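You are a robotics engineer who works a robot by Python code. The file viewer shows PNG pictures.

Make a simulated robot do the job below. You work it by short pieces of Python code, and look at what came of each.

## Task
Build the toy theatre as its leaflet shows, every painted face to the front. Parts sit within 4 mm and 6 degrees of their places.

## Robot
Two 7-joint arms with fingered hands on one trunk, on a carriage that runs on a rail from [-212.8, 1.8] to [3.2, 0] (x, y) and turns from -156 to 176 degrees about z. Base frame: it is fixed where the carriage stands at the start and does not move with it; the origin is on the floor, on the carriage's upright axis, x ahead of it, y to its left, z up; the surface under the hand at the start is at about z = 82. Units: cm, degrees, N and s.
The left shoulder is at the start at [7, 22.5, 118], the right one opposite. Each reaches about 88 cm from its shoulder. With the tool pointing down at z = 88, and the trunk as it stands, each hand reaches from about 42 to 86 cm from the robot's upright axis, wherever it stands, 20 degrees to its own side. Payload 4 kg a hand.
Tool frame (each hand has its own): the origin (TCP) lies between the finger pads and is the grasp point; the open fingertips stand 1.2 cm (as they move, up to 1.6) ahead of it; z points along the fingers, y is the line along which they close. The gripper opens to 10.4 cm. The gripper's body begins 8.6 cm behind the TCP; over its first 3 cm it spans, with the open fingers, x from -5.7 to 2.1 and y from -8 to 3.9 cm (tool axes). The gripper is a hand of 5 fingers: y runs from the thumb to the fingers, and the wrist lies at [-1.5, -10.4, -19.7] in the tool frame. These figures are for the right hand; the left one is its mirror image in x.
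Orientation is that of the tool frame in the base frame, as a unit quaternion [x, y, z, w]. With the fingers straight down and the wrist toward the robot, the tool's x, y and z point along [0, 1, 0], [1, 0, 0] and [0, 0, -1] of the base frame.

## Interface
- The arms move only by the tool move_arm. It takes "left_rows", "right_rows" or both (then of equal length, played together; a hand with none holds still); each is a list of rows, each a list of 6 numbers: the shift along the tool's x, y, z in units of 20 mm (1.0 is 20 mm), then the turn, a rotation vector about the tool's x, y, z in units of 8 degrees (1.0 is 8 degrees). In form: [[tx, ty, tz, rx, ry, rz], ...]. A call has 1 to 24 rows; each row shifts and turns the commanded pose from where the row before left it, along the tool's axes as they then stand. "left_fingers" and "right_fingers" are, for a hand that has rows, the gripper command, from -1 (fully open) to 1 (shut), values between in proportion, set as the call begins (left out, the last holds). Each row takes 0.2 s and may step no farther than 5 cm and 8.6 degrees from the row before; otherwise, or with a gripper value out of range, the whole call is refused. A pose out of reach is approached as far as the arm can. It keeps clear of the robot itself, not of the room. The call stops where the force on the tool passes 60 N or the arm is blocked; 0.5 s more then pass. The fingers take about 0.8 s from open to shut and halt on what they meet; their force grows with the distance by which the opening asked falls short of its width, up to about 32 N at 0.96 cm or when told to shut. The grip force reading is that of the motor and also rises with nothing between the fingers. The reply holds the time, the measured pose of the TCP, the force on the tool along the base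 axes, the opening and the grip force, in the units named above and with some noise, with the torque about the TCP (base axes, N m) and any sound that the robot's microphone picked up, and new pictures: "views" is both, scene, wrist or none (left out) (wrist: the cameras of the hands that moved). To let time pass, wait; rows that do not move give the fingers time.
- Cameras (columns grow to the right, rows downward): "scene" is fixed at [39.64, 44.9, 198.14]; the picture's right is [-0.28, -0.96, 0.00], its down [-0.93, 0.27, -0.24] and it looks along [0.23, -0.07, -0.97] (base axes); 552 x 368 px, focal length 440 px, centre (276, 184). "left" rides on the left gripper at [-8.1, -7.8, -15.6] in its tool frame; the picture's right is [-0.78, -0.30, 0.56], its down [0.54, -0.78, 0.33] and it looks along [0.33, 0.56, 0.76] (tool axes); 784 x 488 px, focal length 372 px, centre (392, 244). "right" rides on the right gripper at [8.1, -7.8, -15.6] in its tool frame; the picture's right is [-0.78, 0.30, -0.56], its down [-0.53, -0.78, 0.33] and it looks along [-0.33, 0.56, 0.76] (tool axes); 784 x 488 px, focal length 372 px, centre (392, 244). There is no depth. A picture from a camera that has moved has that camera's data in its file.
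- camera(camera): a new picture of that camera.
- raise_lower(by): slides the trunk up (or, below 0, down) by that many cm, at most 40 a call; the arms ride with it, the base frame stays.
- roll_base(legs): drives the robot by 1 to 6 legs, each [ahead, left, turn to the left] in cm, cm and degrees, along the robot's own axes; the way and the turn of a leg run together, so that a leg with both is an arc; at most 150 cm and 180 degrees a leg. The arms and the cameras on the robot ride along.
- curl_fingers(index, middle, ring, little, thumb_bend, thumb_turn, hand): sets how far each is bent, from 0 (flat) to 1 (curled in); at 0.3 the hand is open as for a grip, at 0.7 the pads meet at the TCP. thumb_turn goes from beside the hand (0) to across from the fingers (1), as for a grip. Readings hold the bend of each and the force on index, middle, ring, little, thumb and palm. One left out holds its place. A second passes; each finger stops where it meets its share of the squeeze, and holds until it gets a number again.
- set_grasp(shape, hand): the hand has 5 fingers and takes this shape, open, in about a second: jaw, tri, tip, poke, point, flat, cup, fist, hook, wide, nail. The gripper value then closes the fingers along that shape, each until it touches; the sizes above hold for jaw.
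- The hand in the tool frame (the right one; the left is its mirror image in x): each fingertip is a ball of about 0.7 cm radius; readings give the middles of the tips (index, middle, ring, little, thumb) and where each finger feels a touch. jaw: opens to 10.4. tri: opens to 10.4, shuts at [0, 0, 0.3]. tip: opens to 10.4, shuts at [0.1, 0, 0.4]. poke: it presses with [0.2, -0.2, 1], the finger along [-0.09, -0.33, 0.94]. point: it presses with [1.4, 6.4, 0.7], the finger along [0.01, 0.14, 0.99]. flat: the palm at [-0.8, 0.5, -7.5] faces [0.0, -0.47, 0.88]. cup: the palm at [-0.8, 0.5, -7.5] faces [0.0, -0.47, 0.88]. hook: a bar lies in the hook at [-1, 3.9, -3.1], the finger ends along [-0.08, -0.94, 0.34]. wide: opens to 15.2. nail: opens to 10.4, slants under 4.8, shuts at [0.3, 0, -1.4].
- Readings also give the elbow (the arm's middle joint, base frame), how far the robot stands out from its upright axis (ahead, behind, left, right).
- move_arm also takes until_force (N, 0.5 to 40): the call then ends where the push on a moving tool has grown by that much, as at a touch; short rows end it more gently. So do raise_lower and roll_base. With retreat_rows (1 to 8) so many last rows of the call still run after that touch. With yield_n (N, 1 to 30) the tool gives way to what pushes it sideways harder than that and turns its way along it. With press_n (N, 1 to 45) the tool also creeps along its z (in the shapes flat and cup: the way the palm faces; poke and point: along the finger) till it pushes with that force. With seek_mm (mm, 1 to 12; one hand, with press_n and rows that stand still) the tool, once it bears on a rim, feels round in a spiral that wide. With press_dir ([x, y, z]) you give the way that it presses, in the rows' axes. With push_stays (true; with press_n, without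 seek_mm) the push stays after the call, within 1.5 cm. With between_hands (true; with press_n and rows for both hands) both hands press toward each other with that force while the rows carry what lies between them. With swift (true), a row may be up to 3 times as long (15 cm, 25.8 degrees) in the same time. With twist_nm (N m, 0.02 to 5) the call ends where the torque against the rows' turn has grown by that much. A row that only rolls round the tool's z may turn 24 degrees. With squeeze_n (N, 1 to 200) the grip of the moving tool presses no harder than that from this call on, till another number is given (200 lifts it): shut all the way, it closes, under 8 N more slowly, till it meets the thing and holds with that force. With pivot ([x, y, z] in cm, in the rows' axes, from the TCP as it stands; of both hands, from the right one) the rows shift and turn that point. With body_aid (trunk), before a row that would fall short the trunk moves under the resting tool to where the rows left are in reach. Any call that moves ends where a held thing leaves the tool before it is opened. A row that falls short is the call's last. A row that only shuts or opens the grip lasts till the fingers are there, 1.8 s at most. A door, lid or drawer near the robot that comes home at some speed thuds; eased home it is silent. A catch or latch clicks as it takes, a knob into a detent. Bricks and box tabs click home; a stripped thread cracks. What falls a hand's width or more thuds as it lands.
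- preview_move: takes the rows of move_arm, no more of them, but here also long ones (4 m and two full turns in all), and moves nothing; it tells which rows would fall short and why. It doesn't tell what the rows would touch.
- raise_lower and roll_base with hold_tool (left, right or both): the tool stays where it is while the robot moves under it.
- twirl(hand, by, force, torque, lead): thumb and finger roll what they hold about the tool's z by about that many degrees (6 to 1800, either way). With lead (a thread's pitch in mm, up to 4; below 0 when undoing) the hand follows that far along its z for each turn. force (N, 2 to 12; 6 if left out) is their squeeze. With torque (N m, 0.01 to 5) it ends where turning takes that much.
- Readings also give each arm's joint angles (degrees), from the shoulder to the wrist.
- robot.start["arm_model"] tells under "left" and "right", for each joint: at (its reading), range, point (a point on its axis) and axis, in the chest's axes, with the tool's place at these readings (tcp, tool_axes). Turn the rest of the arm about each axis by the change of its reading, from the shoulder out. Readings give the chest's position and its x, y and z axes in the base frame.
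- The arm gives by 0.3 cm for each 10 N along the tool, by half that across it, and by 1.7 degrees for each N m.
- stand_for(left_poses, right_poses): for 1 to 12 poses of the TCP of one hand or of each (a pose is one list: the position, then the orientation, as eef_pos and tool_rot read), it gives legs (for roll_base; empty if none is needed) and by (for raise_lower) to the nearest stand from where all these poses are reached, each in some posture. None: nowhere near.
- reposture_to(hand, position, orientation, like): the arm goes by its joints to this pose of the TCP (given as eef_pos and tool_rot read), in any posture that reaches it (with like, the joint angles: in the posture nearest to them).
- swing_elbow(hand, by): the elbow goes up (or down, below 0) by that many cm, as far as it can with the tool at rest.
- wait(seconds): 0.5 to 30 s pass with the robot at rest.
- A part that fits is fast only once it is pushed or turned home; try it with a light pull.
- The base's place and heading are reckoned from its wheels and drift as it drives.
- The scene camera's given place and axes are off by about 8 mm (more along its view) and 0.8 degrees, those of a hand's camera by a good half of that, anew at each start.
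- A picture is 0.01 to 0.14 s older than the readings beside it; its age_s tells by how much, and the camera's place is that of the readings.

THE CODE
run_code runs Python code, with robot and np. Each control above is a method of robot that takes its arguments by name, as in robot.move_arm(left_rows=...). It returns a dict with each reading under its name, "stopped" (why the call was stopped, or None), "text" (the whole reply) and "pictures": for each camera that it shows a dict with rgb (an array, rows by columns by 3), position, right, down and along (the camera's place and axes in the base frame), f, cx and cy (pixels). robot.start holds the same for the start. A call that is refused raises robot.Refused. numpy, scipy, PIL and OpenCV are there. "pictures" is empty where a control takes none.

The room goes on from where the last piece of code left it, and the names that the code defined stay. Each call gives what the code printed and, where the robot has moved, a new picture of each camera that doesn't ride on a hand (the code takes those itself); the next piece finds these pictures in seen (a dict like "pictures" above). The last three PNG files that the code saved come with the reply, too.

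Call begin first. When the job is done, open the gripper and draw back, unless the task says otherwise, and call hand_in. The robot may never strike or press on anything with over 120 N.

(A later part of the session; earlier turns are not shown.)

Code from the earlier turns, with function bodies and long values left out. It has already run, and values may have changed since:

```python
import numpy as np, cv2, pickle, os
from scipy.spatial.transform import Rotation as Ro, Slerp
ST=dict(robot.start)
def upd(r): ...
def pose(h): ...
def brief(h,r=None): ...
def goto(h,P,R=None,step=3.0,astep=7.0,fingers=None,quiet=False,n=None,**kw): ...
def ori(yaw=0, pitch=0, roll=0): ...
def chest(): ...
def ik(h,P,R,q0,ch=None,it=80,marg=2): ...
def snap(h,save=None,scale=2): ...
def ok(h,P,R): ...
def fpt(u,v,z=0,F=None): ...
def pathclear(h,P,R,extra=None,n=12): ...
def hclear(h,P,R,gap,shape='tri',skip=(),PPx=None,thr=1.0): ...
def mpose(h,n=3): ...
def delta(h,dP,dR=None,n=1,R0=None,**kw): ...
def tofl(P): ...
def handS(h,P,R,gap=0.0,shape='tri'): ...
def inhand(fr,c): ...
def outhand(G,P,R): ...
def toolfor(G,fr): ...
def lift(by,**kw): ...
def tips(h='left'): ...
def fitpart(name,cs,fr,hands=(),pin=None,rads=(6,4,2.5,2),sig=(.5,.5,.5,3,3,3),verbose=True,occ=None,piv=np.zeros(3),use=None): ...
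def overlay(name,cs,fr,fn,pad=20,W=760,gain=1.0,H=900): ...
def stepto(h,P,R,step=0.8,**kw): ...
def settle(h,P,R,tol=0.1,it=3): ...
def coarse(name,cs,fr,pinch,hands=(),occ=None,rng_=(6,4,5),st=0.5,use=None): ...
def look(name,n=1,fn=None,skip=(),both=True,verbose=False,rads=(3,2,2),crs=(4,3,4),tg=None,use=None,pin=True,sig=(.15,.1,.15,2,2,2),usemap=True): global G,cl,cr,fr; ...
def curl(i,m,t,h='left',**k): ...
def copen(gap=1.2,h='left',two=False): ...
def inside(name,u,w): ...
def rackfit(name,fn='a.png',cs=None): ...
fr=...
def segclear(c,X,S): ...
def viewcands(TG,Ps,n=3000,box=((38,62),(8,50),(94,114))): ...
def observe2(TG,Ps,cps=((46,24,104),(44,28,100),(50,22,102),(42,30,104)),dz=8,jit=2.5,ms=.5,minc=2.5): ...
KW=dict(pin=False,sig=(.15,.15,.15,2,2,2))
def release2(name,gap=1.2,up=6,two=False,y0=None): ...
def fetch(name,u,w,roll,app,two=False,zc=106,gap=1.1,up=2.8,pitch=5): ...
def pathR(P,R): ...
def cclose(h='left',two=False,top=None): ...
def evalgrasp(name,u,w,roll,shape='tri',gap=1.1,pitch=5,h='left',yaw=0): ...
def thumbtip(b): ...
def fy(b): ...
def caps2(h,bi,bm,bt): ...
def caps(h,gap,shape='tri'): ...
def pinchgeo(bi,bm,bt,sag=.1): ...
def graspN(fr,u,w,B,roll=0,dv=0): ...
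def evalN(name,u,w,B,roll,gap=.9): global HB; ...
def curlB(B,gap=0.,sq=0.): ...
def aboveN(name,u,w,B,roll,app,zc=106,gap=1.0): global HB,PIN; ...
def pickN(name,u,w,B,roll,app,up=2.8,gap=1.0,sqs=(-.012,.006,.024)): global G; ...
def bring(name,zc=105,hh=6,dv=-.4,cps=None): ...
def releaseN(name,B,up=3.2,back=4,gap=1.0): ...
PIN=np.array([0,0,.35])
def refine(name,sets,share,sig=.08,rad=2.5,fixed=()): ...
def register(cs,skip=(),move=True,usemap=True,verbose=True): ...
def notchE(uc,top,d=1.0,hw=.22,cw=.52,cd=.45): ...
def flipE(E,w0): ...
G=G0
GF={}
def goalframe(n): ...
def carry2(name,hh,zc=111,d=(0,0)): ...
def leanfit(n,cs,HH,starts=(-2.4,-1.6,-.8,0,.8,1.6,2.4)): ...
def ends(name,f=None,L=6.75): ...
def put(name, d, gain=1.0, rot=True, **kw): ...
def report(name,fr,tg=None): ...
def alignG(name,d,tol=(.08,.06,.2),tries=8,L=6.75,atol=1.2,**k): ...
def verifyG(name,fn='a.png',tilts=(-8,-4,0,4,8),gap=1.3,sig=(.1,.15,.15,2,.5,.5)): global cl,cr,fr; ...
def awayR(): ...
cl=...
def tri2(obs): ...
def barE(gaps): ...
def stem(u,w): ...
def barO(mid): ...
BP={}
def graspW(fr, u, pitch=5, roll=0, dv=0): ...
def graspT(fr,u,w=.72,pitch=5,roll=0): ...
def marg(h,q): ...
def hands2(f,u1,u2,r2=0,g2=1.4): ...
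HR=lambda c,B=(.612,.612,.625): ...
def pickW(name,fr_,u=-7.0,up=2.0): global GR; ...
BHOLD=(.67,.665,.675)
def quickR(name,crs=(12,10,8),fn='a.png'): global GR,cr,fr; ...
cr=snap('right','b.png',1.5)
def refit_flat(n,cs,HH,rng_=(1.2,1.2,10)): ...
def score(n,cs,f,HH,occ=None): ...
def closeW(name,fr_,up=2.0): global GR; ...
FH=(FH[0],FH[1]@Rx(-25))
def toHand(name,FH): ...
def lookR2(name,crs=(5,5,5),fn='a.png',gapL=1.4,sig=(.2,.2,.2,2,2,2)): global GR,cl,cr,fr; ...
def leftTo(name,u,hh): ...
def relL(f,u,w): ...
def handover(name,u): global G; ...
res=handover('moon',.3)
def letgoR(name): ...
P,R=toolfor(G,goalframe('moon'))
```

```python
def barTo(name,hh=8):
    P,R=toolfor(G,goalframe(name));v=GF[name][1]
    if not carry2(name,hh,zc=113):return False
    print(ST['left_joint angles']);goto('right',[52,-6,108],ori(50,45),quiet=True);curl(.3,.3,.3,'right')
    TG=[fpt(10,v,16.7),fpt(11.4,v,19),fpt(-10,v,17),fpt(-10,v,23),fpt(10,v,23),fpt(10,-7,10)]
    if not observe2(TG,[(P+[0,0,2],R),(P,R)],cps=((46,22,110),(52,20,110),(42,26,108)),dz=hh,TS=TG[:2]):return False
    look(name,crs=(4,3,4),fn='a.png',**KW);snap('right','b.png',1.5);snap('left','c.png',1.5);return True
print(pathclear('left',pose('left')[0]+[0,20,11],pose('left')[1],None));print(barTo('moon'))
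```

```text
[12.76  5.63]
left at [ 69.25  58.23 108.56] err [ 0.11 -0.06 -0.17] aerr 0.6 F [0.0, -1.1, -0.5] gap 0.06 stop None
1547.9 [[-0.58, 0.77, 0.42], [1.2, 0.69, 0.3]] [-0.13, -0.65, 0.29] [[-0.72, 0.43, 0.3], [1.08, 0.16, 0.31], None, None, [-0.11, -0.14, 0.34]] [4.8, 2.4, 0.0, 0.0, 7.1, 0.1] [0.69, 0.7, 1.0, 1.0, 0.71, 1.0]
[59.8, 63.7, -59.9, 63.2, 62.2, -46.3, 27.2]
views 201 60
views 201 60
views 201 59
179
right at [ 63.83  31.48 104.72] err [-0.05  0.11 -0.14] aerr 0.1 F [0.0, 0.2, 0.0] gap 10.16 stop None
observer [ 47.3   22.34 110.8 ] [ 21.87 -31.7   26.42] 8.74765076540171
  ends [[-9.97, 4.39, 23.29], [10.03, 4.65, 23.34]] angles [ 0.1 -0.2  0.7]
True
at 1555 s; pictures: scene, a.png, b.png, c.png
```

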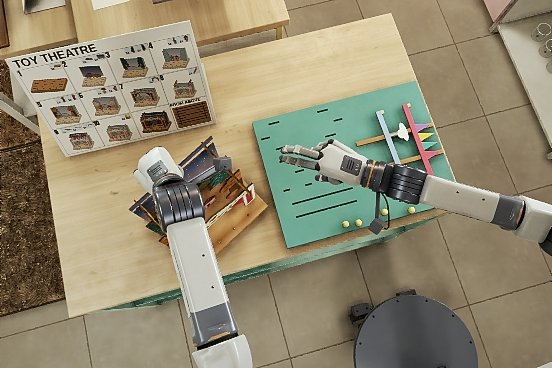

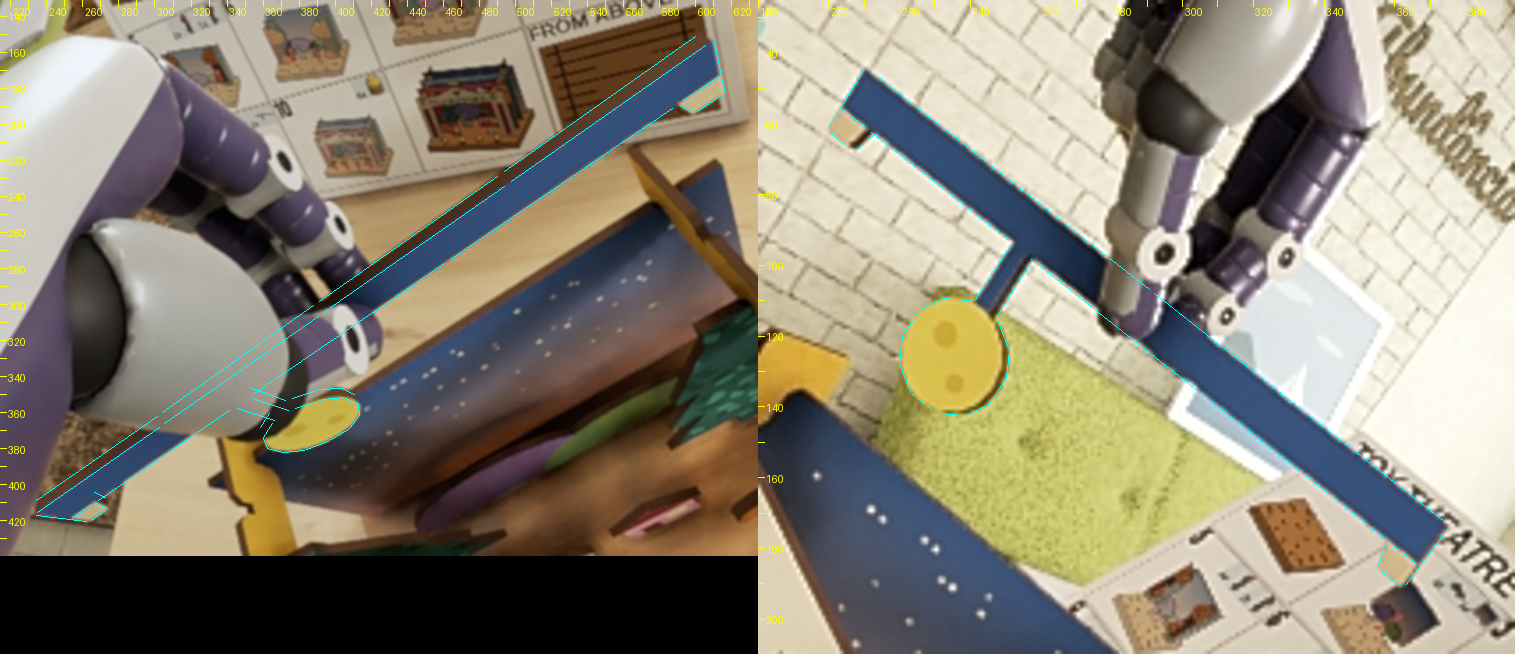

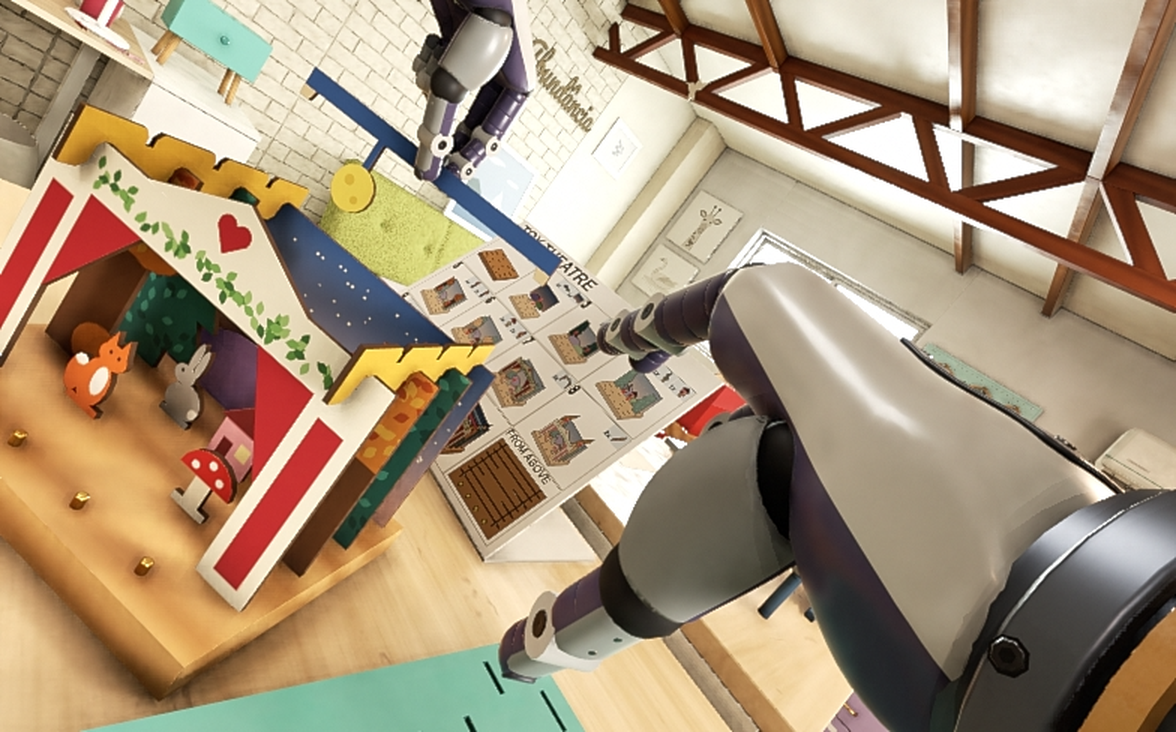

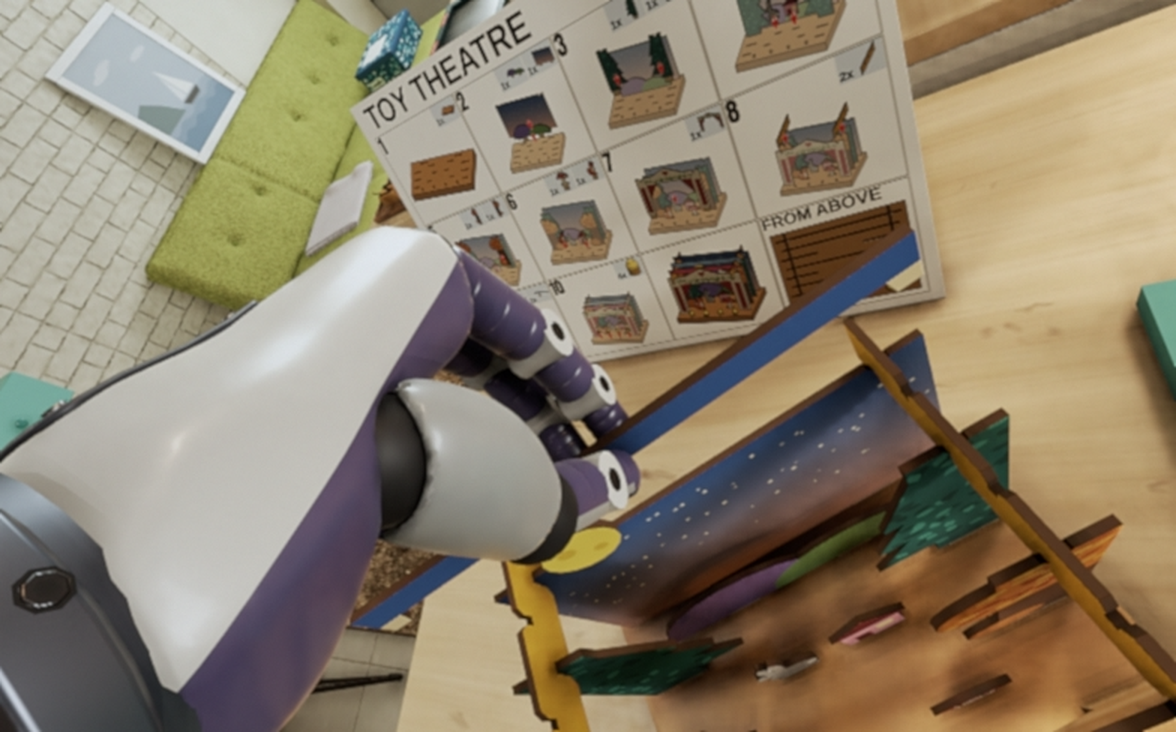

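```python
def barIn(name):
    put(name,(0,0,4.5));look(name,crs=None,**KW);put(name,(0,0,2.2));look(name,crs=None,**KW)
    if not alignG(name,(0,0,2.05),tol=(.09,.09,.18),L=10,**KW): print('not aligned');return False
    for i,hz in enumerate((1.1,.45,.1)):
        z=(tofl(fr[0])[2]-15.4);r=lift(hz-z,until_force=2.2);brief('left');look(name,n=0,crs=None,fn='a.png',**KW)
        if r['stopped']:break
    snap('left','b.png',1.5);E=np.array([tofl(fr[0]+fr[1]@[s*10,0,0]) for s in(-1,1)]);return E[:,2].max()<15.75
print(barIn('moon'))
```

```text
ends [[-10.01, 4.51, 19.93], [9.99, 4.58, 19.88]] angles [-0.3  0.1  0.2]
  ends [[-9.96, 4.59, 17.56], [10.04, 4.5, 17.52]] angles [ 0.2  0.1 -0.3]
  ends [[-10.03, 4.48, 17.56], [9.97, 4.39, 17.53]] angles [ 0.4  0.1 -0.3]
  ends [[-9.96, 4.57, 17.46], [10.04, 4.49, 17.42]] angles [ 0.3  0.1 -0.2]
left pos [ 69.25  58.27 101.8 ] F [0.9, 0.0, 0.8] M [0.0, 0.01, -0.02] gap 0.06 ff [4.8, 2.4, 0.0, 0.1, 7.2, 0.1] stop None
  ends [[-10.0, 4.58, 16.53], [10.0, 4.48, 16.53]] angles [ 0.4  0.  -0.3]
left pos [ 69.13  58.42 101.1 ] F [0.0, 0.0, 0.0] M [0.0, 0.05, -0.02] gap 0.06 ff [4.8, 2.5, 0.0, 0.0, 7.1, 0.0] stop None
  ends [[-10.01, 4.61, 15.81], [9.99, 4.52, 15.8]] angles [ 0.3  0.  -0.2]
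left pos [ 69.14  58.28 100.87] F [0.5, 0.5, -0.4] M [-0.01, 0.02, -0.02] gap 0.06 ff [4.7, 2.5, 0.0, 0.1, 7.3, 0.0] stop None
  ends [[-9.98, 4.58, 15.56], [10.02, 4.51, 15.53]] angles [ 0.3  0.1 -0.2]
True
at 1564 s; pictures: scene, a.png, b.png
```

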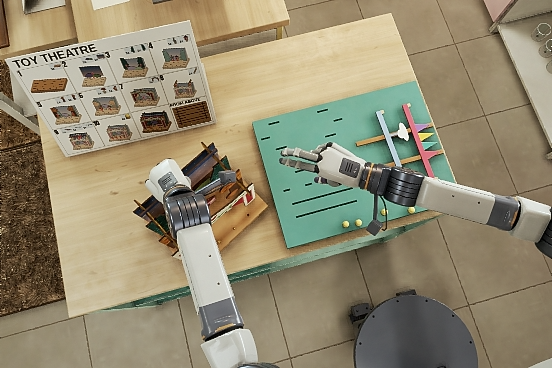

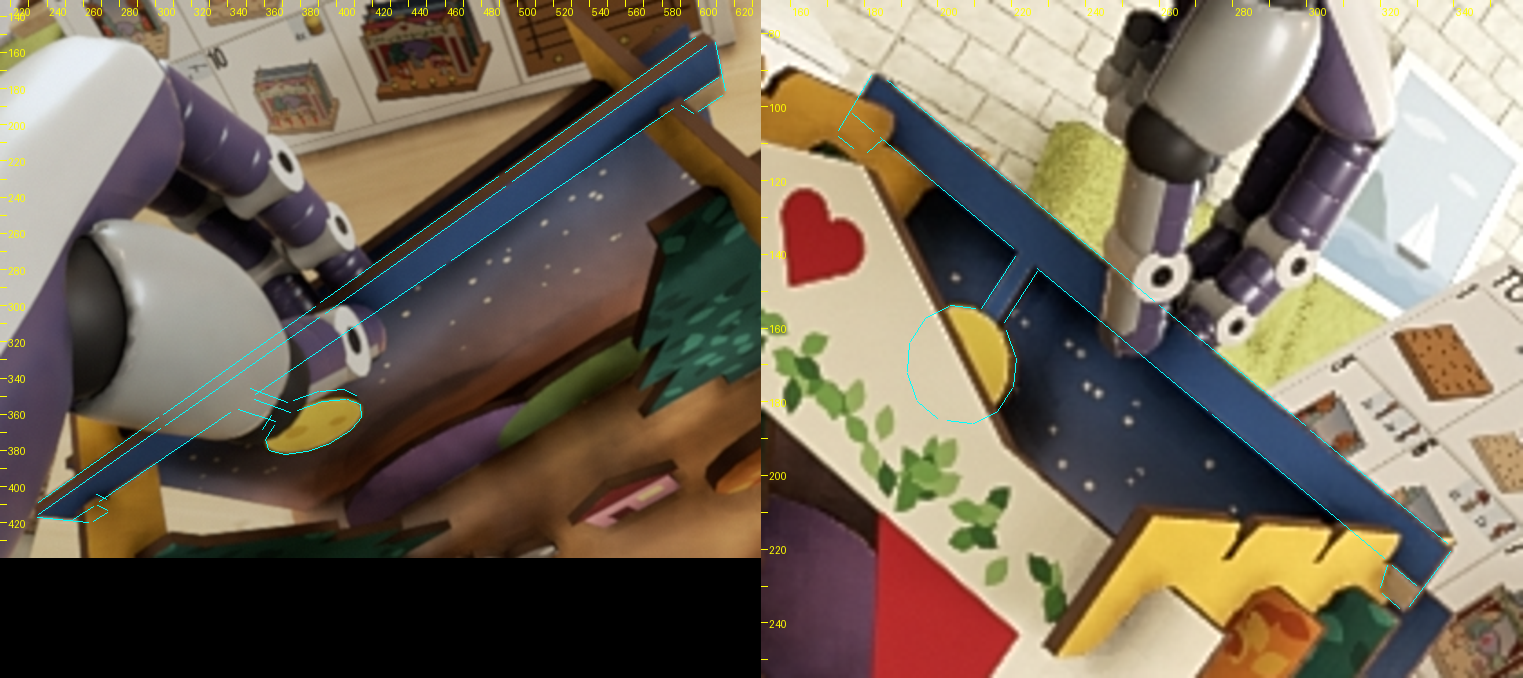

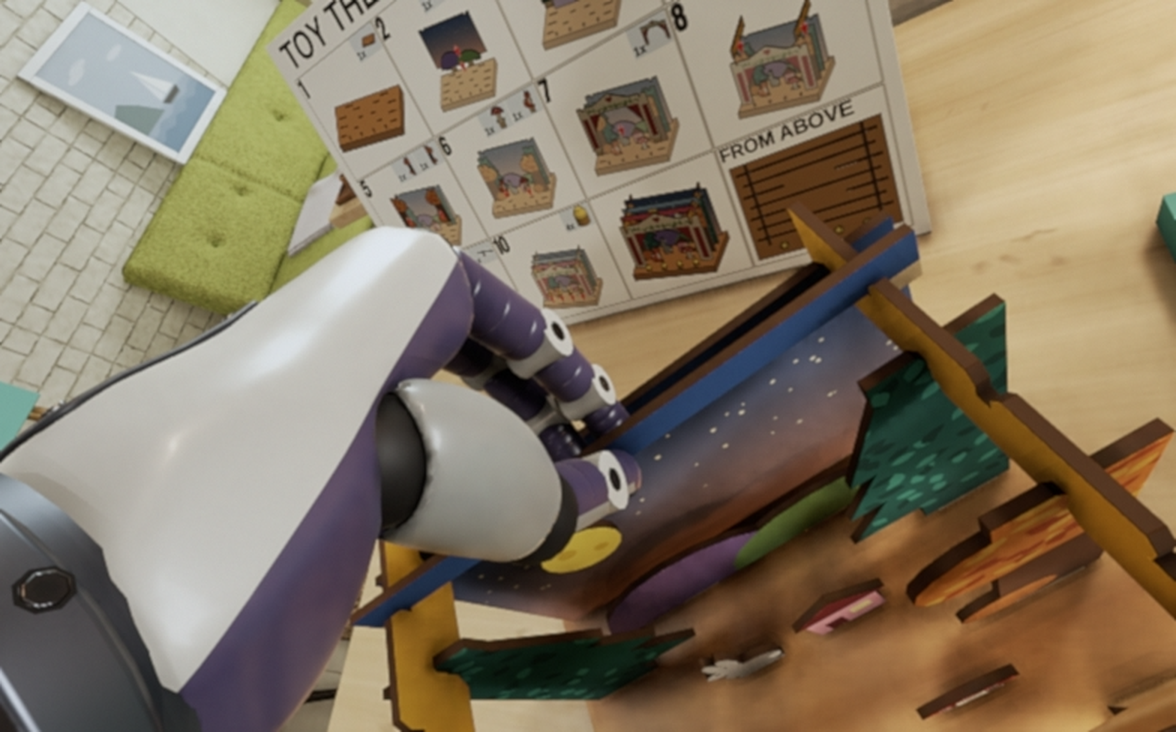

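```python
import inspect
r=lift(-.2,until_force=2);brief('left')
release2('moon',gap=1.2,up=3.5)
verifyG('moon')
snap('left','b.png',1.5);snap('right','c.png',1.5)
```

```text
left pos [ 69.16  58.47 100.82] F [-0.7, 0.0, 1.2] M [0.0, -0.02, -0.01] gap 0.05 ff [4.8, 2.6, 0.0, 0.0, 7.4, 0.1] stop None
y0 0.07 0.6484615384615384 0.6592307692307692
left pos [ 69.13  58.24 100.59] F [-0.9, 0.3, 0.7] M [0.01, -0.02, 0.03] gap 1.5 ff [0.1, 0.1, 0.0, 0.0, 0.1, 0.0] stop None
1566.5 [[-0.64, 1.57, 0.41], [1.1, 1.52, 0.41]] [-0.05, -1.51, 0.26] [[-0.63, 0.43, 0.36], [1.12, 0.18, 0.36], None, None, [-0.13, -0.02, 0.35]] [0.1, 0.1, 0.0, 0.0, 0.1, 0.0] [0.64, 0.64, 1.0, 1.0, 0.65, 1.0]
left pos [ 69.15  58.2  104.05] F [0.1, 0.2, 0.0] M [0.0, 0.0, 0.0] gap 1.5 ff [0.0, 0.0, 0.1, 0.0, 0.0, 0.1] stop None
  ends [[-9.96, 4.58, 15.41], [10.04, 4.45, 15.41]] angles [-0.3  0.  -0.4]
at 1569 s; pictures: scene, a.png, b.png, c.png
```

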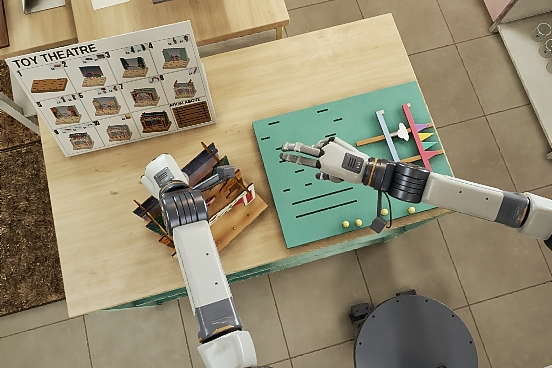

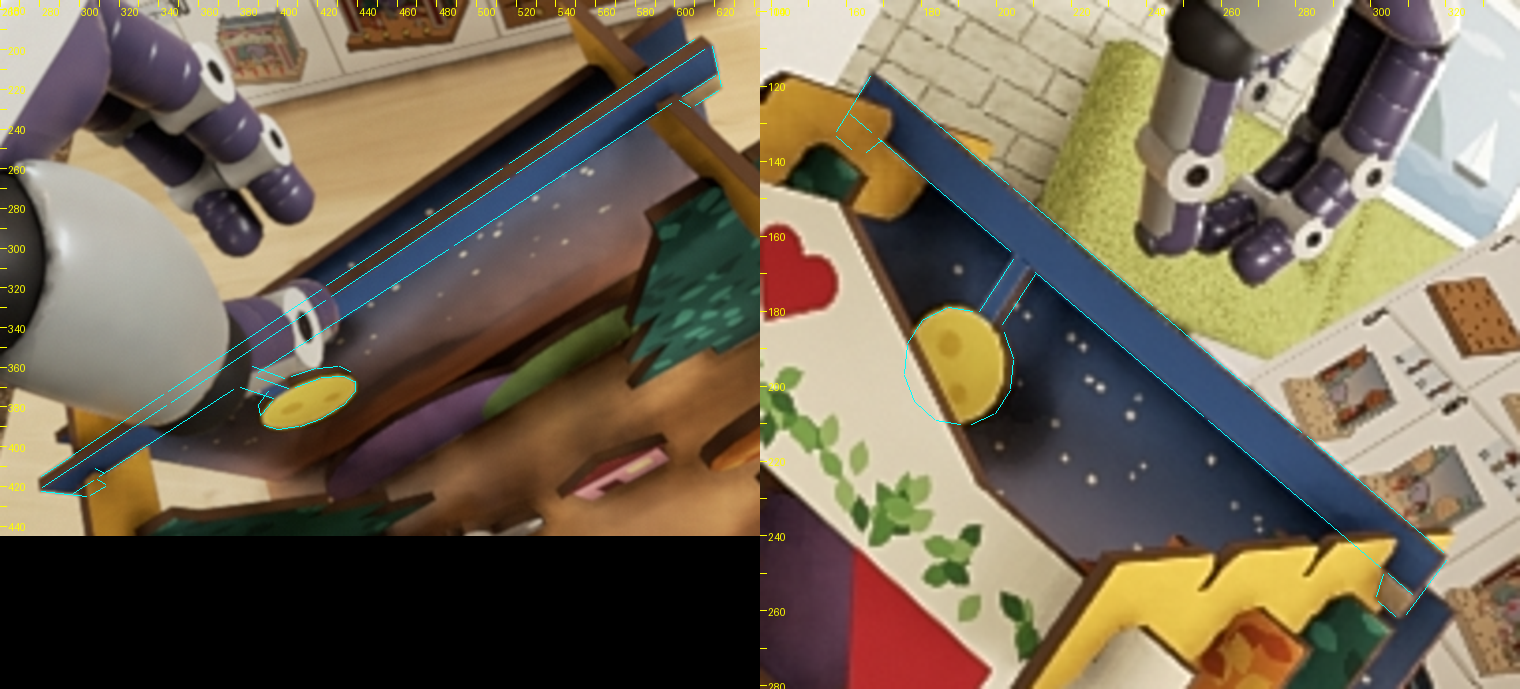

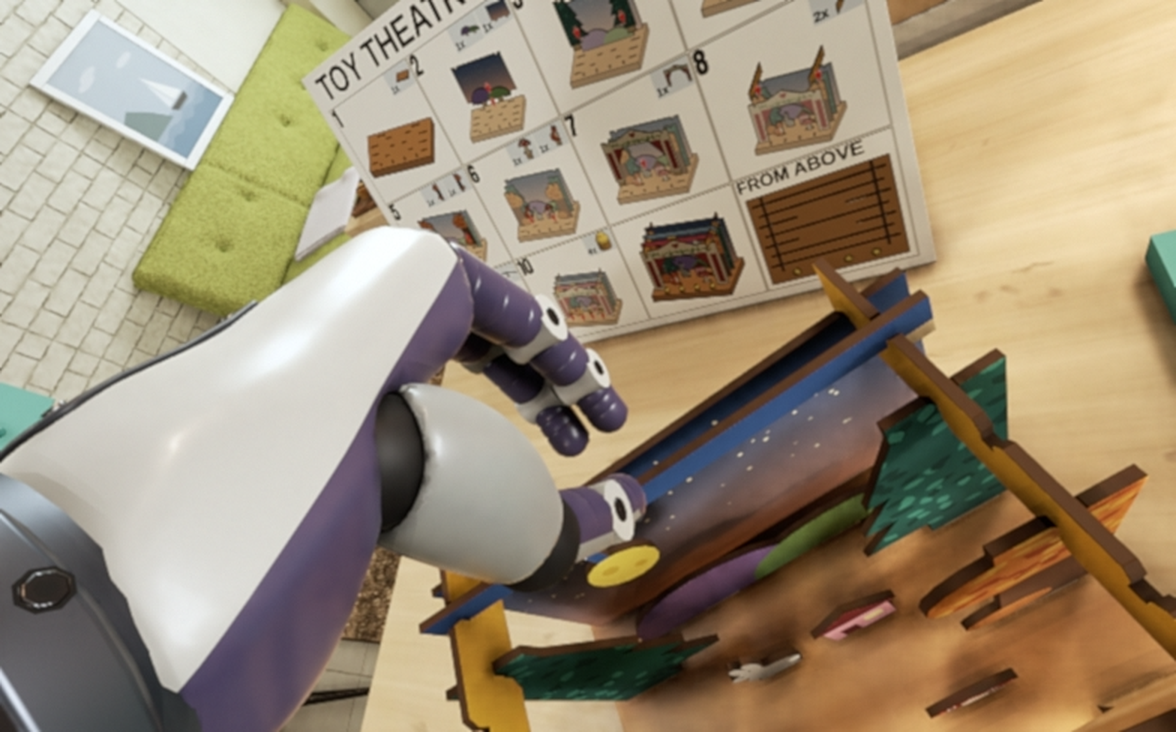

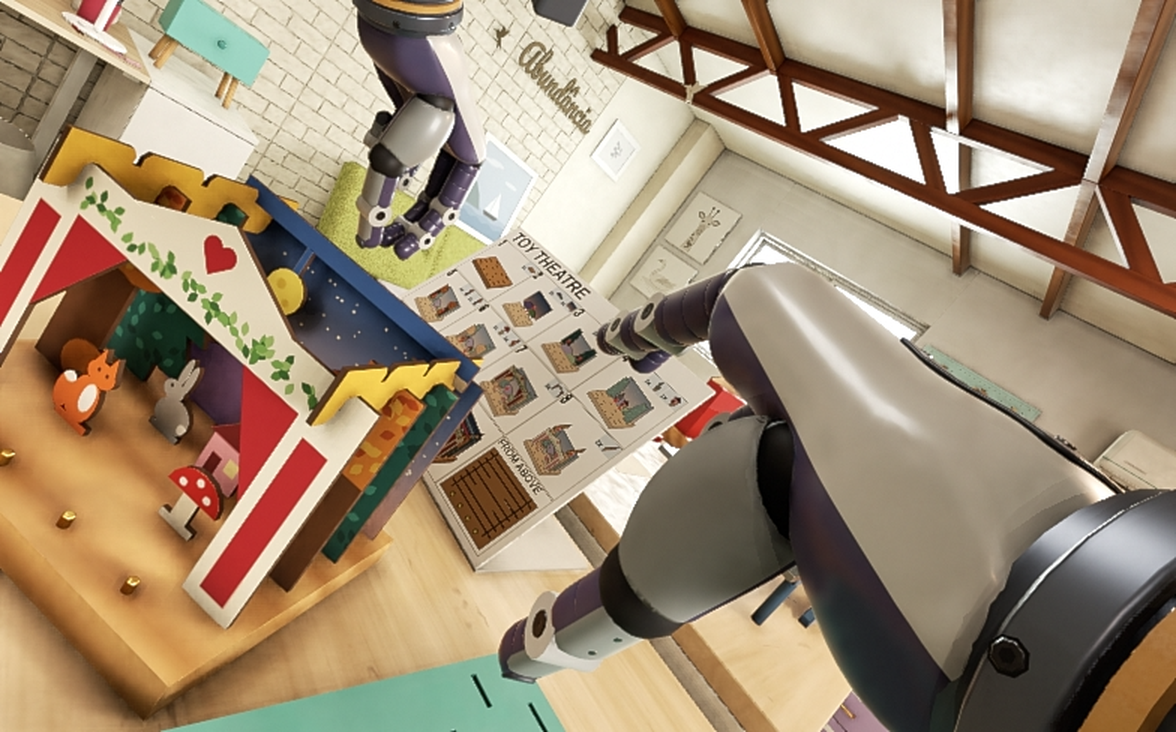

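```python
awayR()
P,R=pose('left');goto('left',P+[0,0,9],R,quiet=True)
goto('left',[56,52,116],ori(27,5))
print(chest()[0]);lift(134.7-chest()[0][2]);print(chest()[0])
n='cloud';BP[n][0][2]=85.22
Pg,Rg=graspW(BP[n],-7.2,pitch=-1,dv=-.08);print(Pg)
curl(.612,.612,.622,'right')
if ok('right',Pg+[0,0,12],Rg):
    goto('right',Pg+[0,0,12],Rg)
    if ok('right',Pg+[0,0,3],Rg):
        goto('right',Pg+[0,0,3],Rg,step=1.5)
        cr=snap('right','b.png',1.5);f=refit_flat(n,[cr],[HR(cr)]);overlay(n,[cr],f,'a.png',pad=30,W=1200)
print(ST['right_joint angles'])
```

```text
left at [ 55.97  52.04 116.02] err [-0.03  0.04  0.02] aerr 0.4 F [-0.2, -0.2, -0.8] gap 1.51 stop None
[  3.24  -0.02 138.13]
[  2.97  -0.05 134.73]
[59.95  3.69 85.64]
right at [59.97  3.88 97.53] err [ 0.02  0.19 -0.11] aerr 0.3 F [0.0, -0.4, -0.2] gap 2.26 stop None
right at [59.92  3.66 88.78] err [-0.03 -0.03  0.14] aerr 0.2 F [-0.6, -0.5, 0.2] gap 2.26 stop None
cloud [67.2   2.84 85.21] [ 0.42 -1.48  0.13] 122
[58.5, 11.7, -80.4, 57.3, 93.6, -52.2, -57.8]
at 1583 s; pictures: scene, b.png, a.png
```

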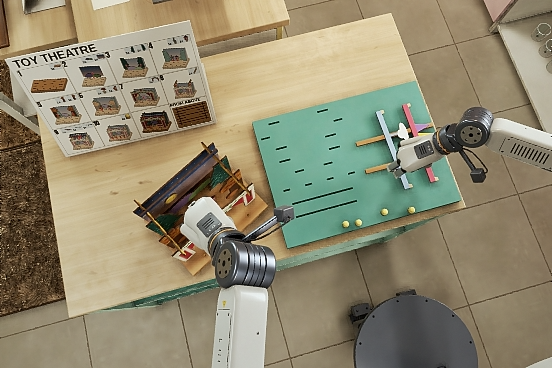

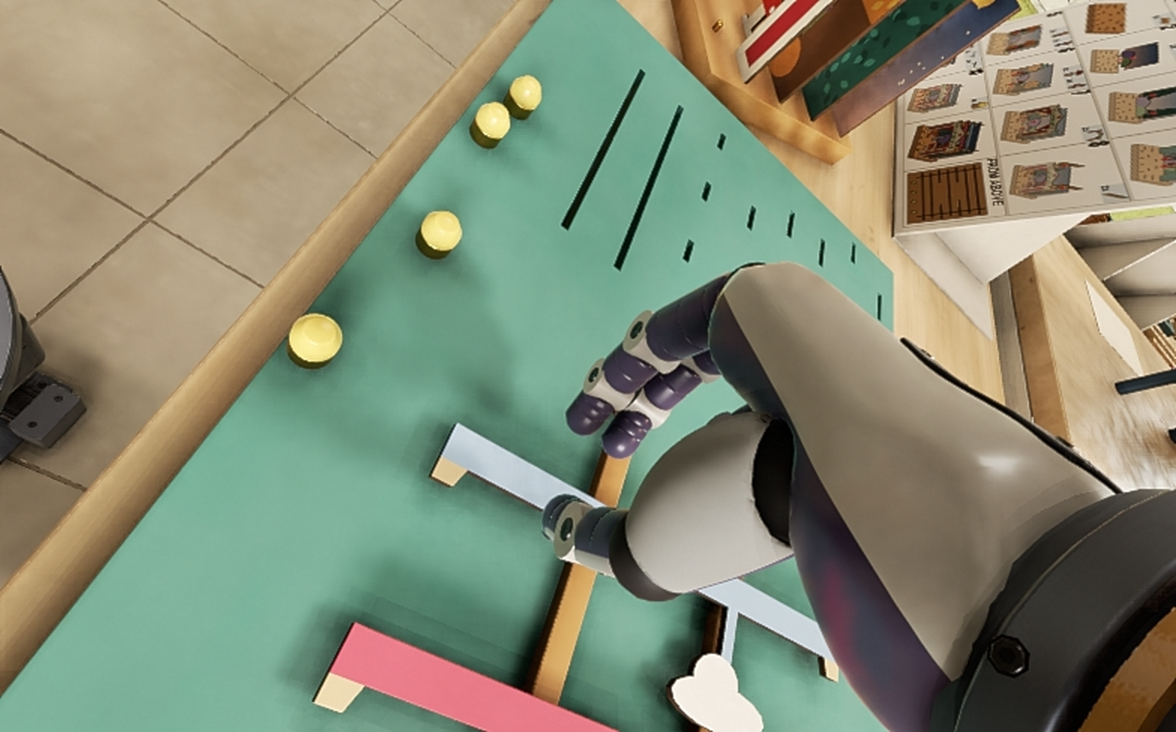

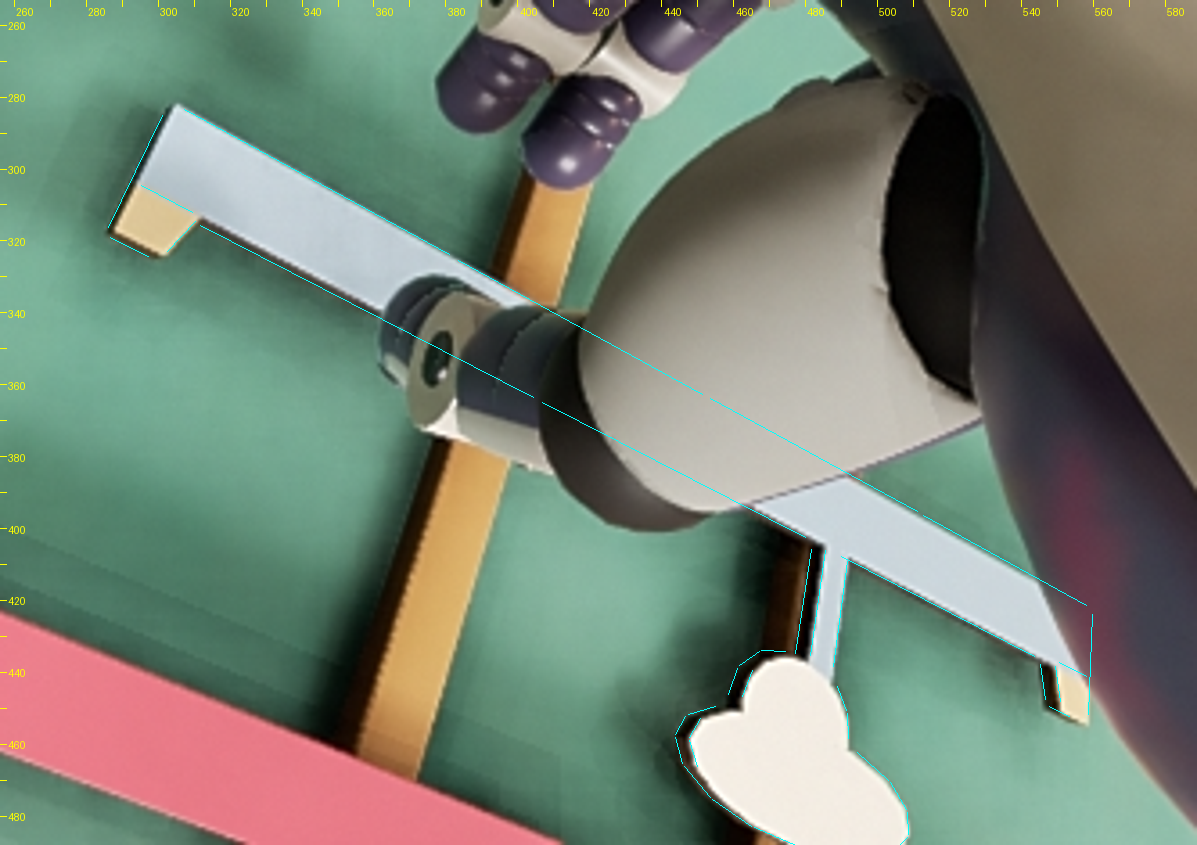

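```python
LAMPV=[cr]
f[0][2]=85.22
def flatten(f):
    o,M=f;x=M[:,0].copy();x[2]=0;x/=np.linalg.norm(x);y=np.array([0,0,-1.]);return (np.r_[o[:2],85.22],np.stack([x,y,np.cross(x,y)],1))
f=flatten(f);print(f)
Pg,Rg=graspW(f,-7.2,pitch=-1,dv=-.08);print(Pg)
stepto('right',Pg+[0,0,1.8],Rg);settle('right',Pg+[0,0,1.8],Rg)
z=mpose('right',1)[0][2];r=lift(Pg[2]-z,until_force=2.5);brief('right');print(pose('right')[0]-Pg);tips('right')
cr=snap('right');overlay(n,[cr],f,'a.png',pad=30,W=1200)
```

```text
(array([67.2 ,  2.84, 85.22]), array([[ 1.  ,  0.  , -0.02],
       [ 0.02,  0.  ,  1.  ],
       [ 0.  , -1.  ,  0.  ]]))
[59.99  3.42 85.63]
settled err [ 0.02 -0.01 -0.09]
right pos [59.95  3.26 85.71] F [0.4, 0.4, -1.3] M [0.0, -0.01, 0.0] gap 2.26 ff [0.1, 0.0, 0.1, 0.1, 0.0, 0.0] stop None
[-0.04 -0.16  0.08]
1587.0 [[0.55, 1.93, 0.37], [-1.12, 1.88, 0.37]] [-0.02, -1.77, 0.25] [[0.56, 0.67, 0.42], [-1.14, 0.68, 0.3], None, None, [0.04, -0.7, 0.26]] [0.1, 0.0, 0.1, 0.1, 0.0, 0.0] [0.61, 0.61, 1.0, 1.0, 0.62, 1.0]
at 1587 s; pictures: scene, a.png
```

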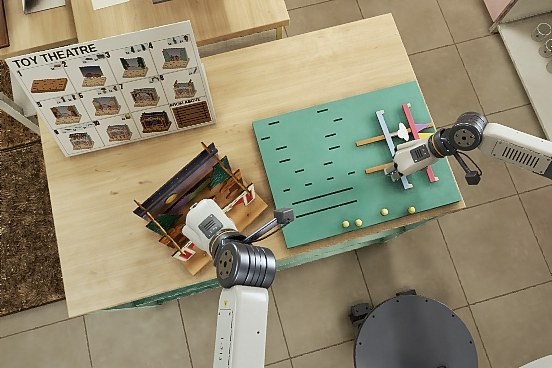

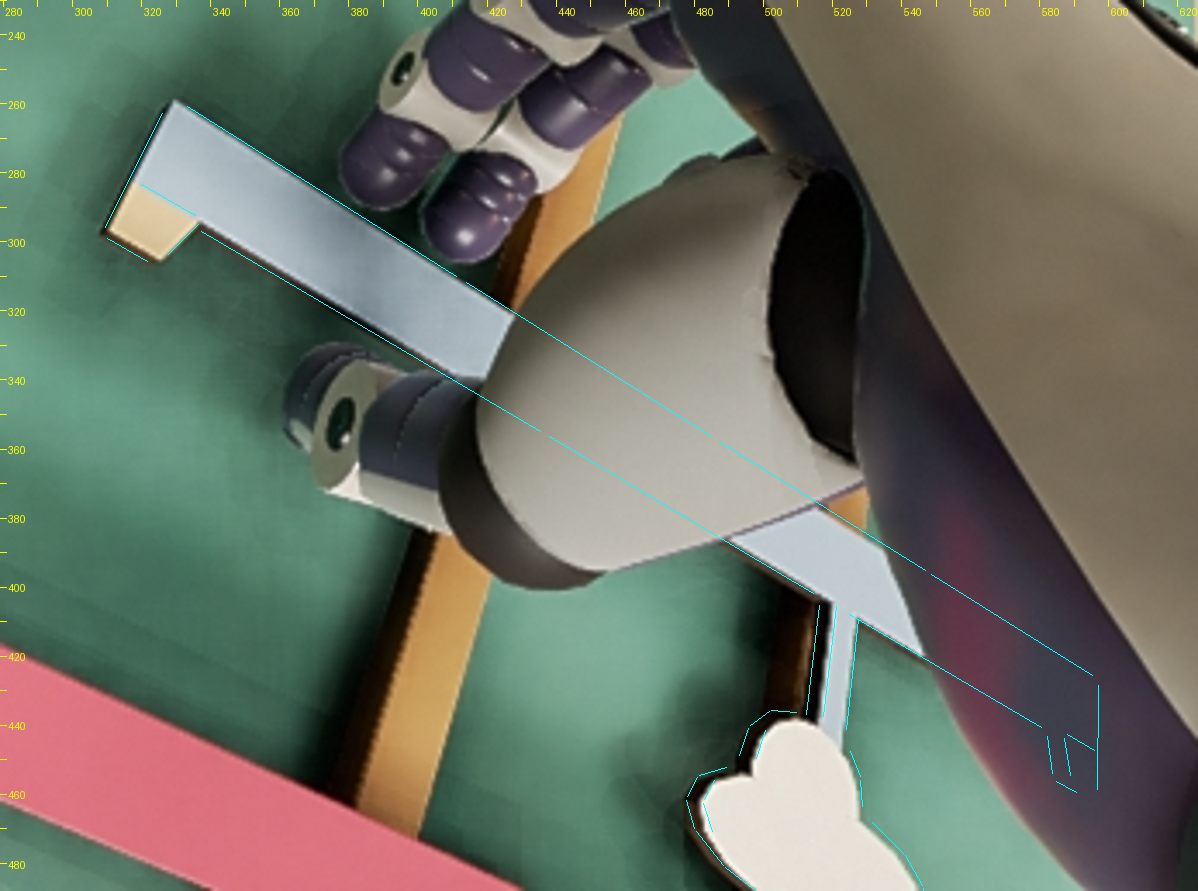

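```python
print(mpose('right',2)[0]-Pg)
if closeW(n,f):
    quickR(n)
```

```text
[-0.03 -0.15  0.08]
1588.9 [[0.6, 1.5, 0.46], [-1.09, 1.51, 0.39]] [0.04, -1.45, 0.25] [[0.56, 0.67, 0.42], [-1.14, 0.68, 0.3], None, None, [0.04, -0.7, 0.26]] [0.0, 0.0, 0.0, 0.0, 0.1, 0.0] [0.64, 0.64, 1.0, 1.0, 0.65, 1.0]
1590.1 [[0.58, 1.21, 0.33], [-1.02, 1.27, 0.43]] [-0.04, -1.17, 0.19] [[0.57, 0.72, 0.39], [-1.11, 0.76, 0.33], None, None, [-0.08, -0.74, 0.33]] [3.2, 3.2, 0.0, 0.1, 6.2, 0.0] [0.66, 0.66, 1.0, 1.0, 0.65, 1.0]
right pos [60.18  3.29 87.68] F [0.0, -0.4, 0.0] M [-0.01, -0.02, 0.01] gap 1.03 ff [3.2, 3.1, 0.0, 0.0, 6.2, 0.0] stop None
1592.9 [[0.57, 1.35, 0.35], [-1.02, 1.27, 0.43]] [-0.04, -1.17, 0.19] [[0.67, 0.66, 0.39], [-1.13, 0.82, 0.22], None, None, [-0.11, -0.62, 0.31]] [3.2, 3.1, 0.0, 0.0, 6.2, 0.0] [0.65, 0.66, 1.0, 1.0, 0.65, 1.0]
change [-5.86 -1.22  0.52] pinch at [-7.24 -0.09  0.68]
at 1593 s; pictures: scene, a.png
```

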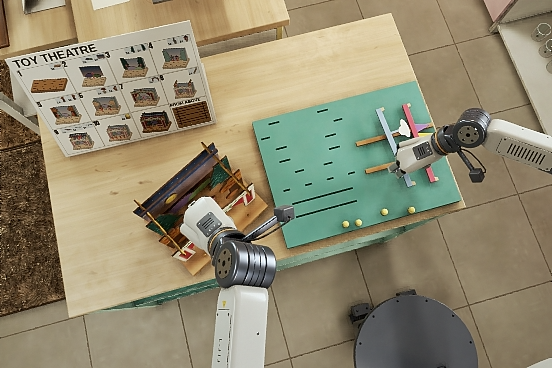

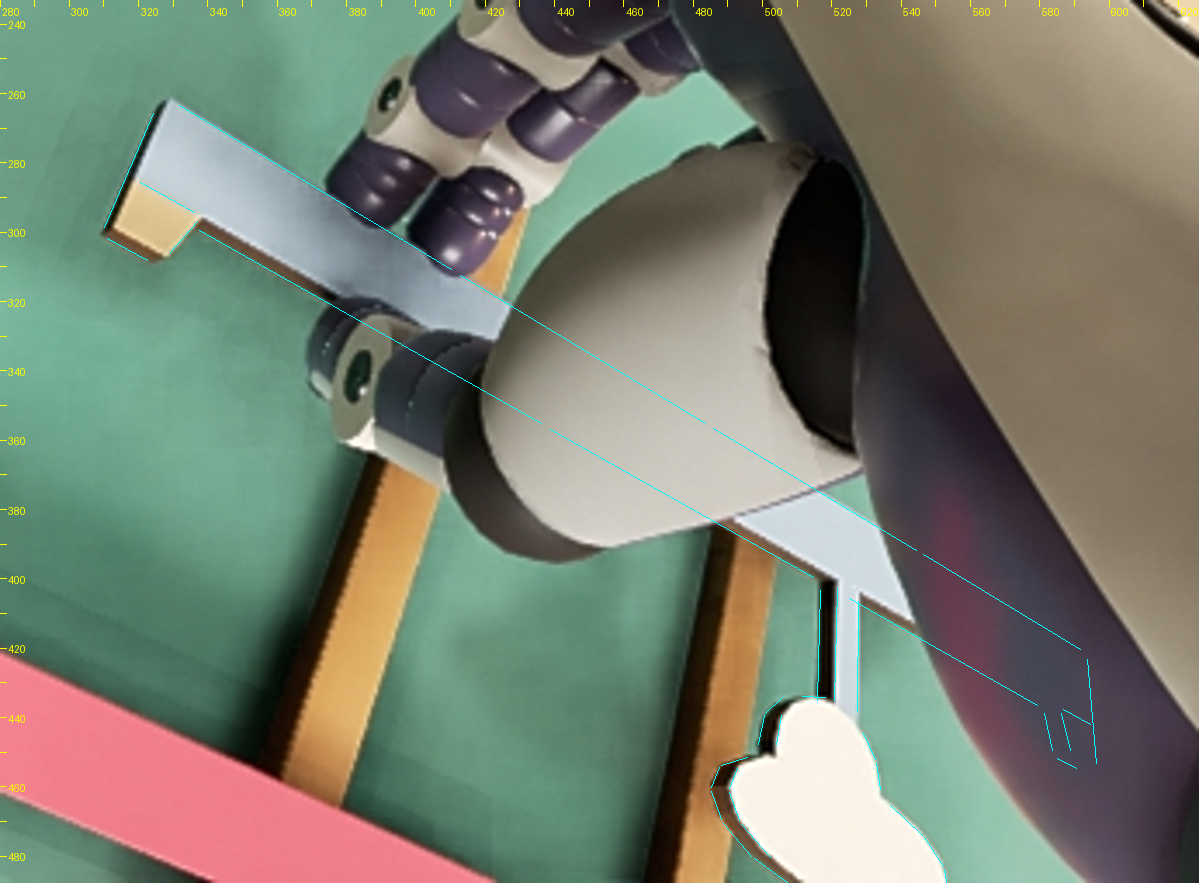

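```python
delta('right',[0,0,4],n=6);quickR(n,crs=(6,4,10),fn=None) if False else None
quickR(n,crs=(6,4,10));tips('right')
if toHand(n,FH):
    copen(1.4)
    if leftTo(n,.3,7): lookR2(n)
snap('left','b.png',1.3);tips('right')
```

```text
change [ 0.13 -0.1   0.19] pinch at [-7.23 -0.05  0.7 ]
1594.6 [[0.57, 1.35, 0.35], [-1.02, 1.27, 0.43]] [-0.04, -1.17, 0.19] [[0.62, 0.77, 0.35], [-1.2, 0.78, 0.31], None, None, [-0.05, -0.69, 0.26]] [3.1, 3.0, 0.0, 0.0, 6.2, 0.0] [0.65, 0.66, 1.0, 1.0, 0.65, 1.0]
right at [ 58.96   9.07 101.66] err [-0.04  0.03 -0.11] aerr 0.1 F [-0.2, 0.6, -0.1] gap 1.03 stop None
1602.4 [[0.57, 1.35, 0.35], [-1.02, 1.27, 0.43]] [0.03, -1.24, 0.22] [[0.56, 0.83, 0.41], [-0.99, 0.81, 0.27], None, None, [-0.07, -0.6, 0.32]] [3.3, 2.7, 0.1, 0.0, 6.1, 0.0] [0.65, 0.66, 1.0, 1.0, 0.65, 1.0]
[6.7, 3.0, -38.4, 85.3, 25.3, 19.0, -18.9]
path [8.61 5.21]
left at [ 65.85   4.48 108.34] err [-0.1  -0.12  0.11] aerr 0.3 F [0.0, -1.0, 0.4] gap 1.57 stop None
[73.0, 13.9, -69.5, 72.3, 52.0, -98.4, 84.4]
change [-0.03  2.15 -1.  ] R pinch at [-7.22 -0.02  0.69] L pinch at [ 0.13 -0.02  8.07]
1609.6 [[0.57, 1.35, 0.35], [-1.02, 1.27, 0.43]] [0.03, -1.24, 0.22] [[0.67, 0.8, 0.43], [-1.02, 0.8, 0.31], None, None, [-0.09, -0.52, 0.35]] [3.4, 2.7, 0.0, 0.0, 6.1, 0.0] [0.65, 0.66, 1.0, 1.0, 0.65, 1.0]
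at 1610 s; pictures: scene, a.png, b.png
```

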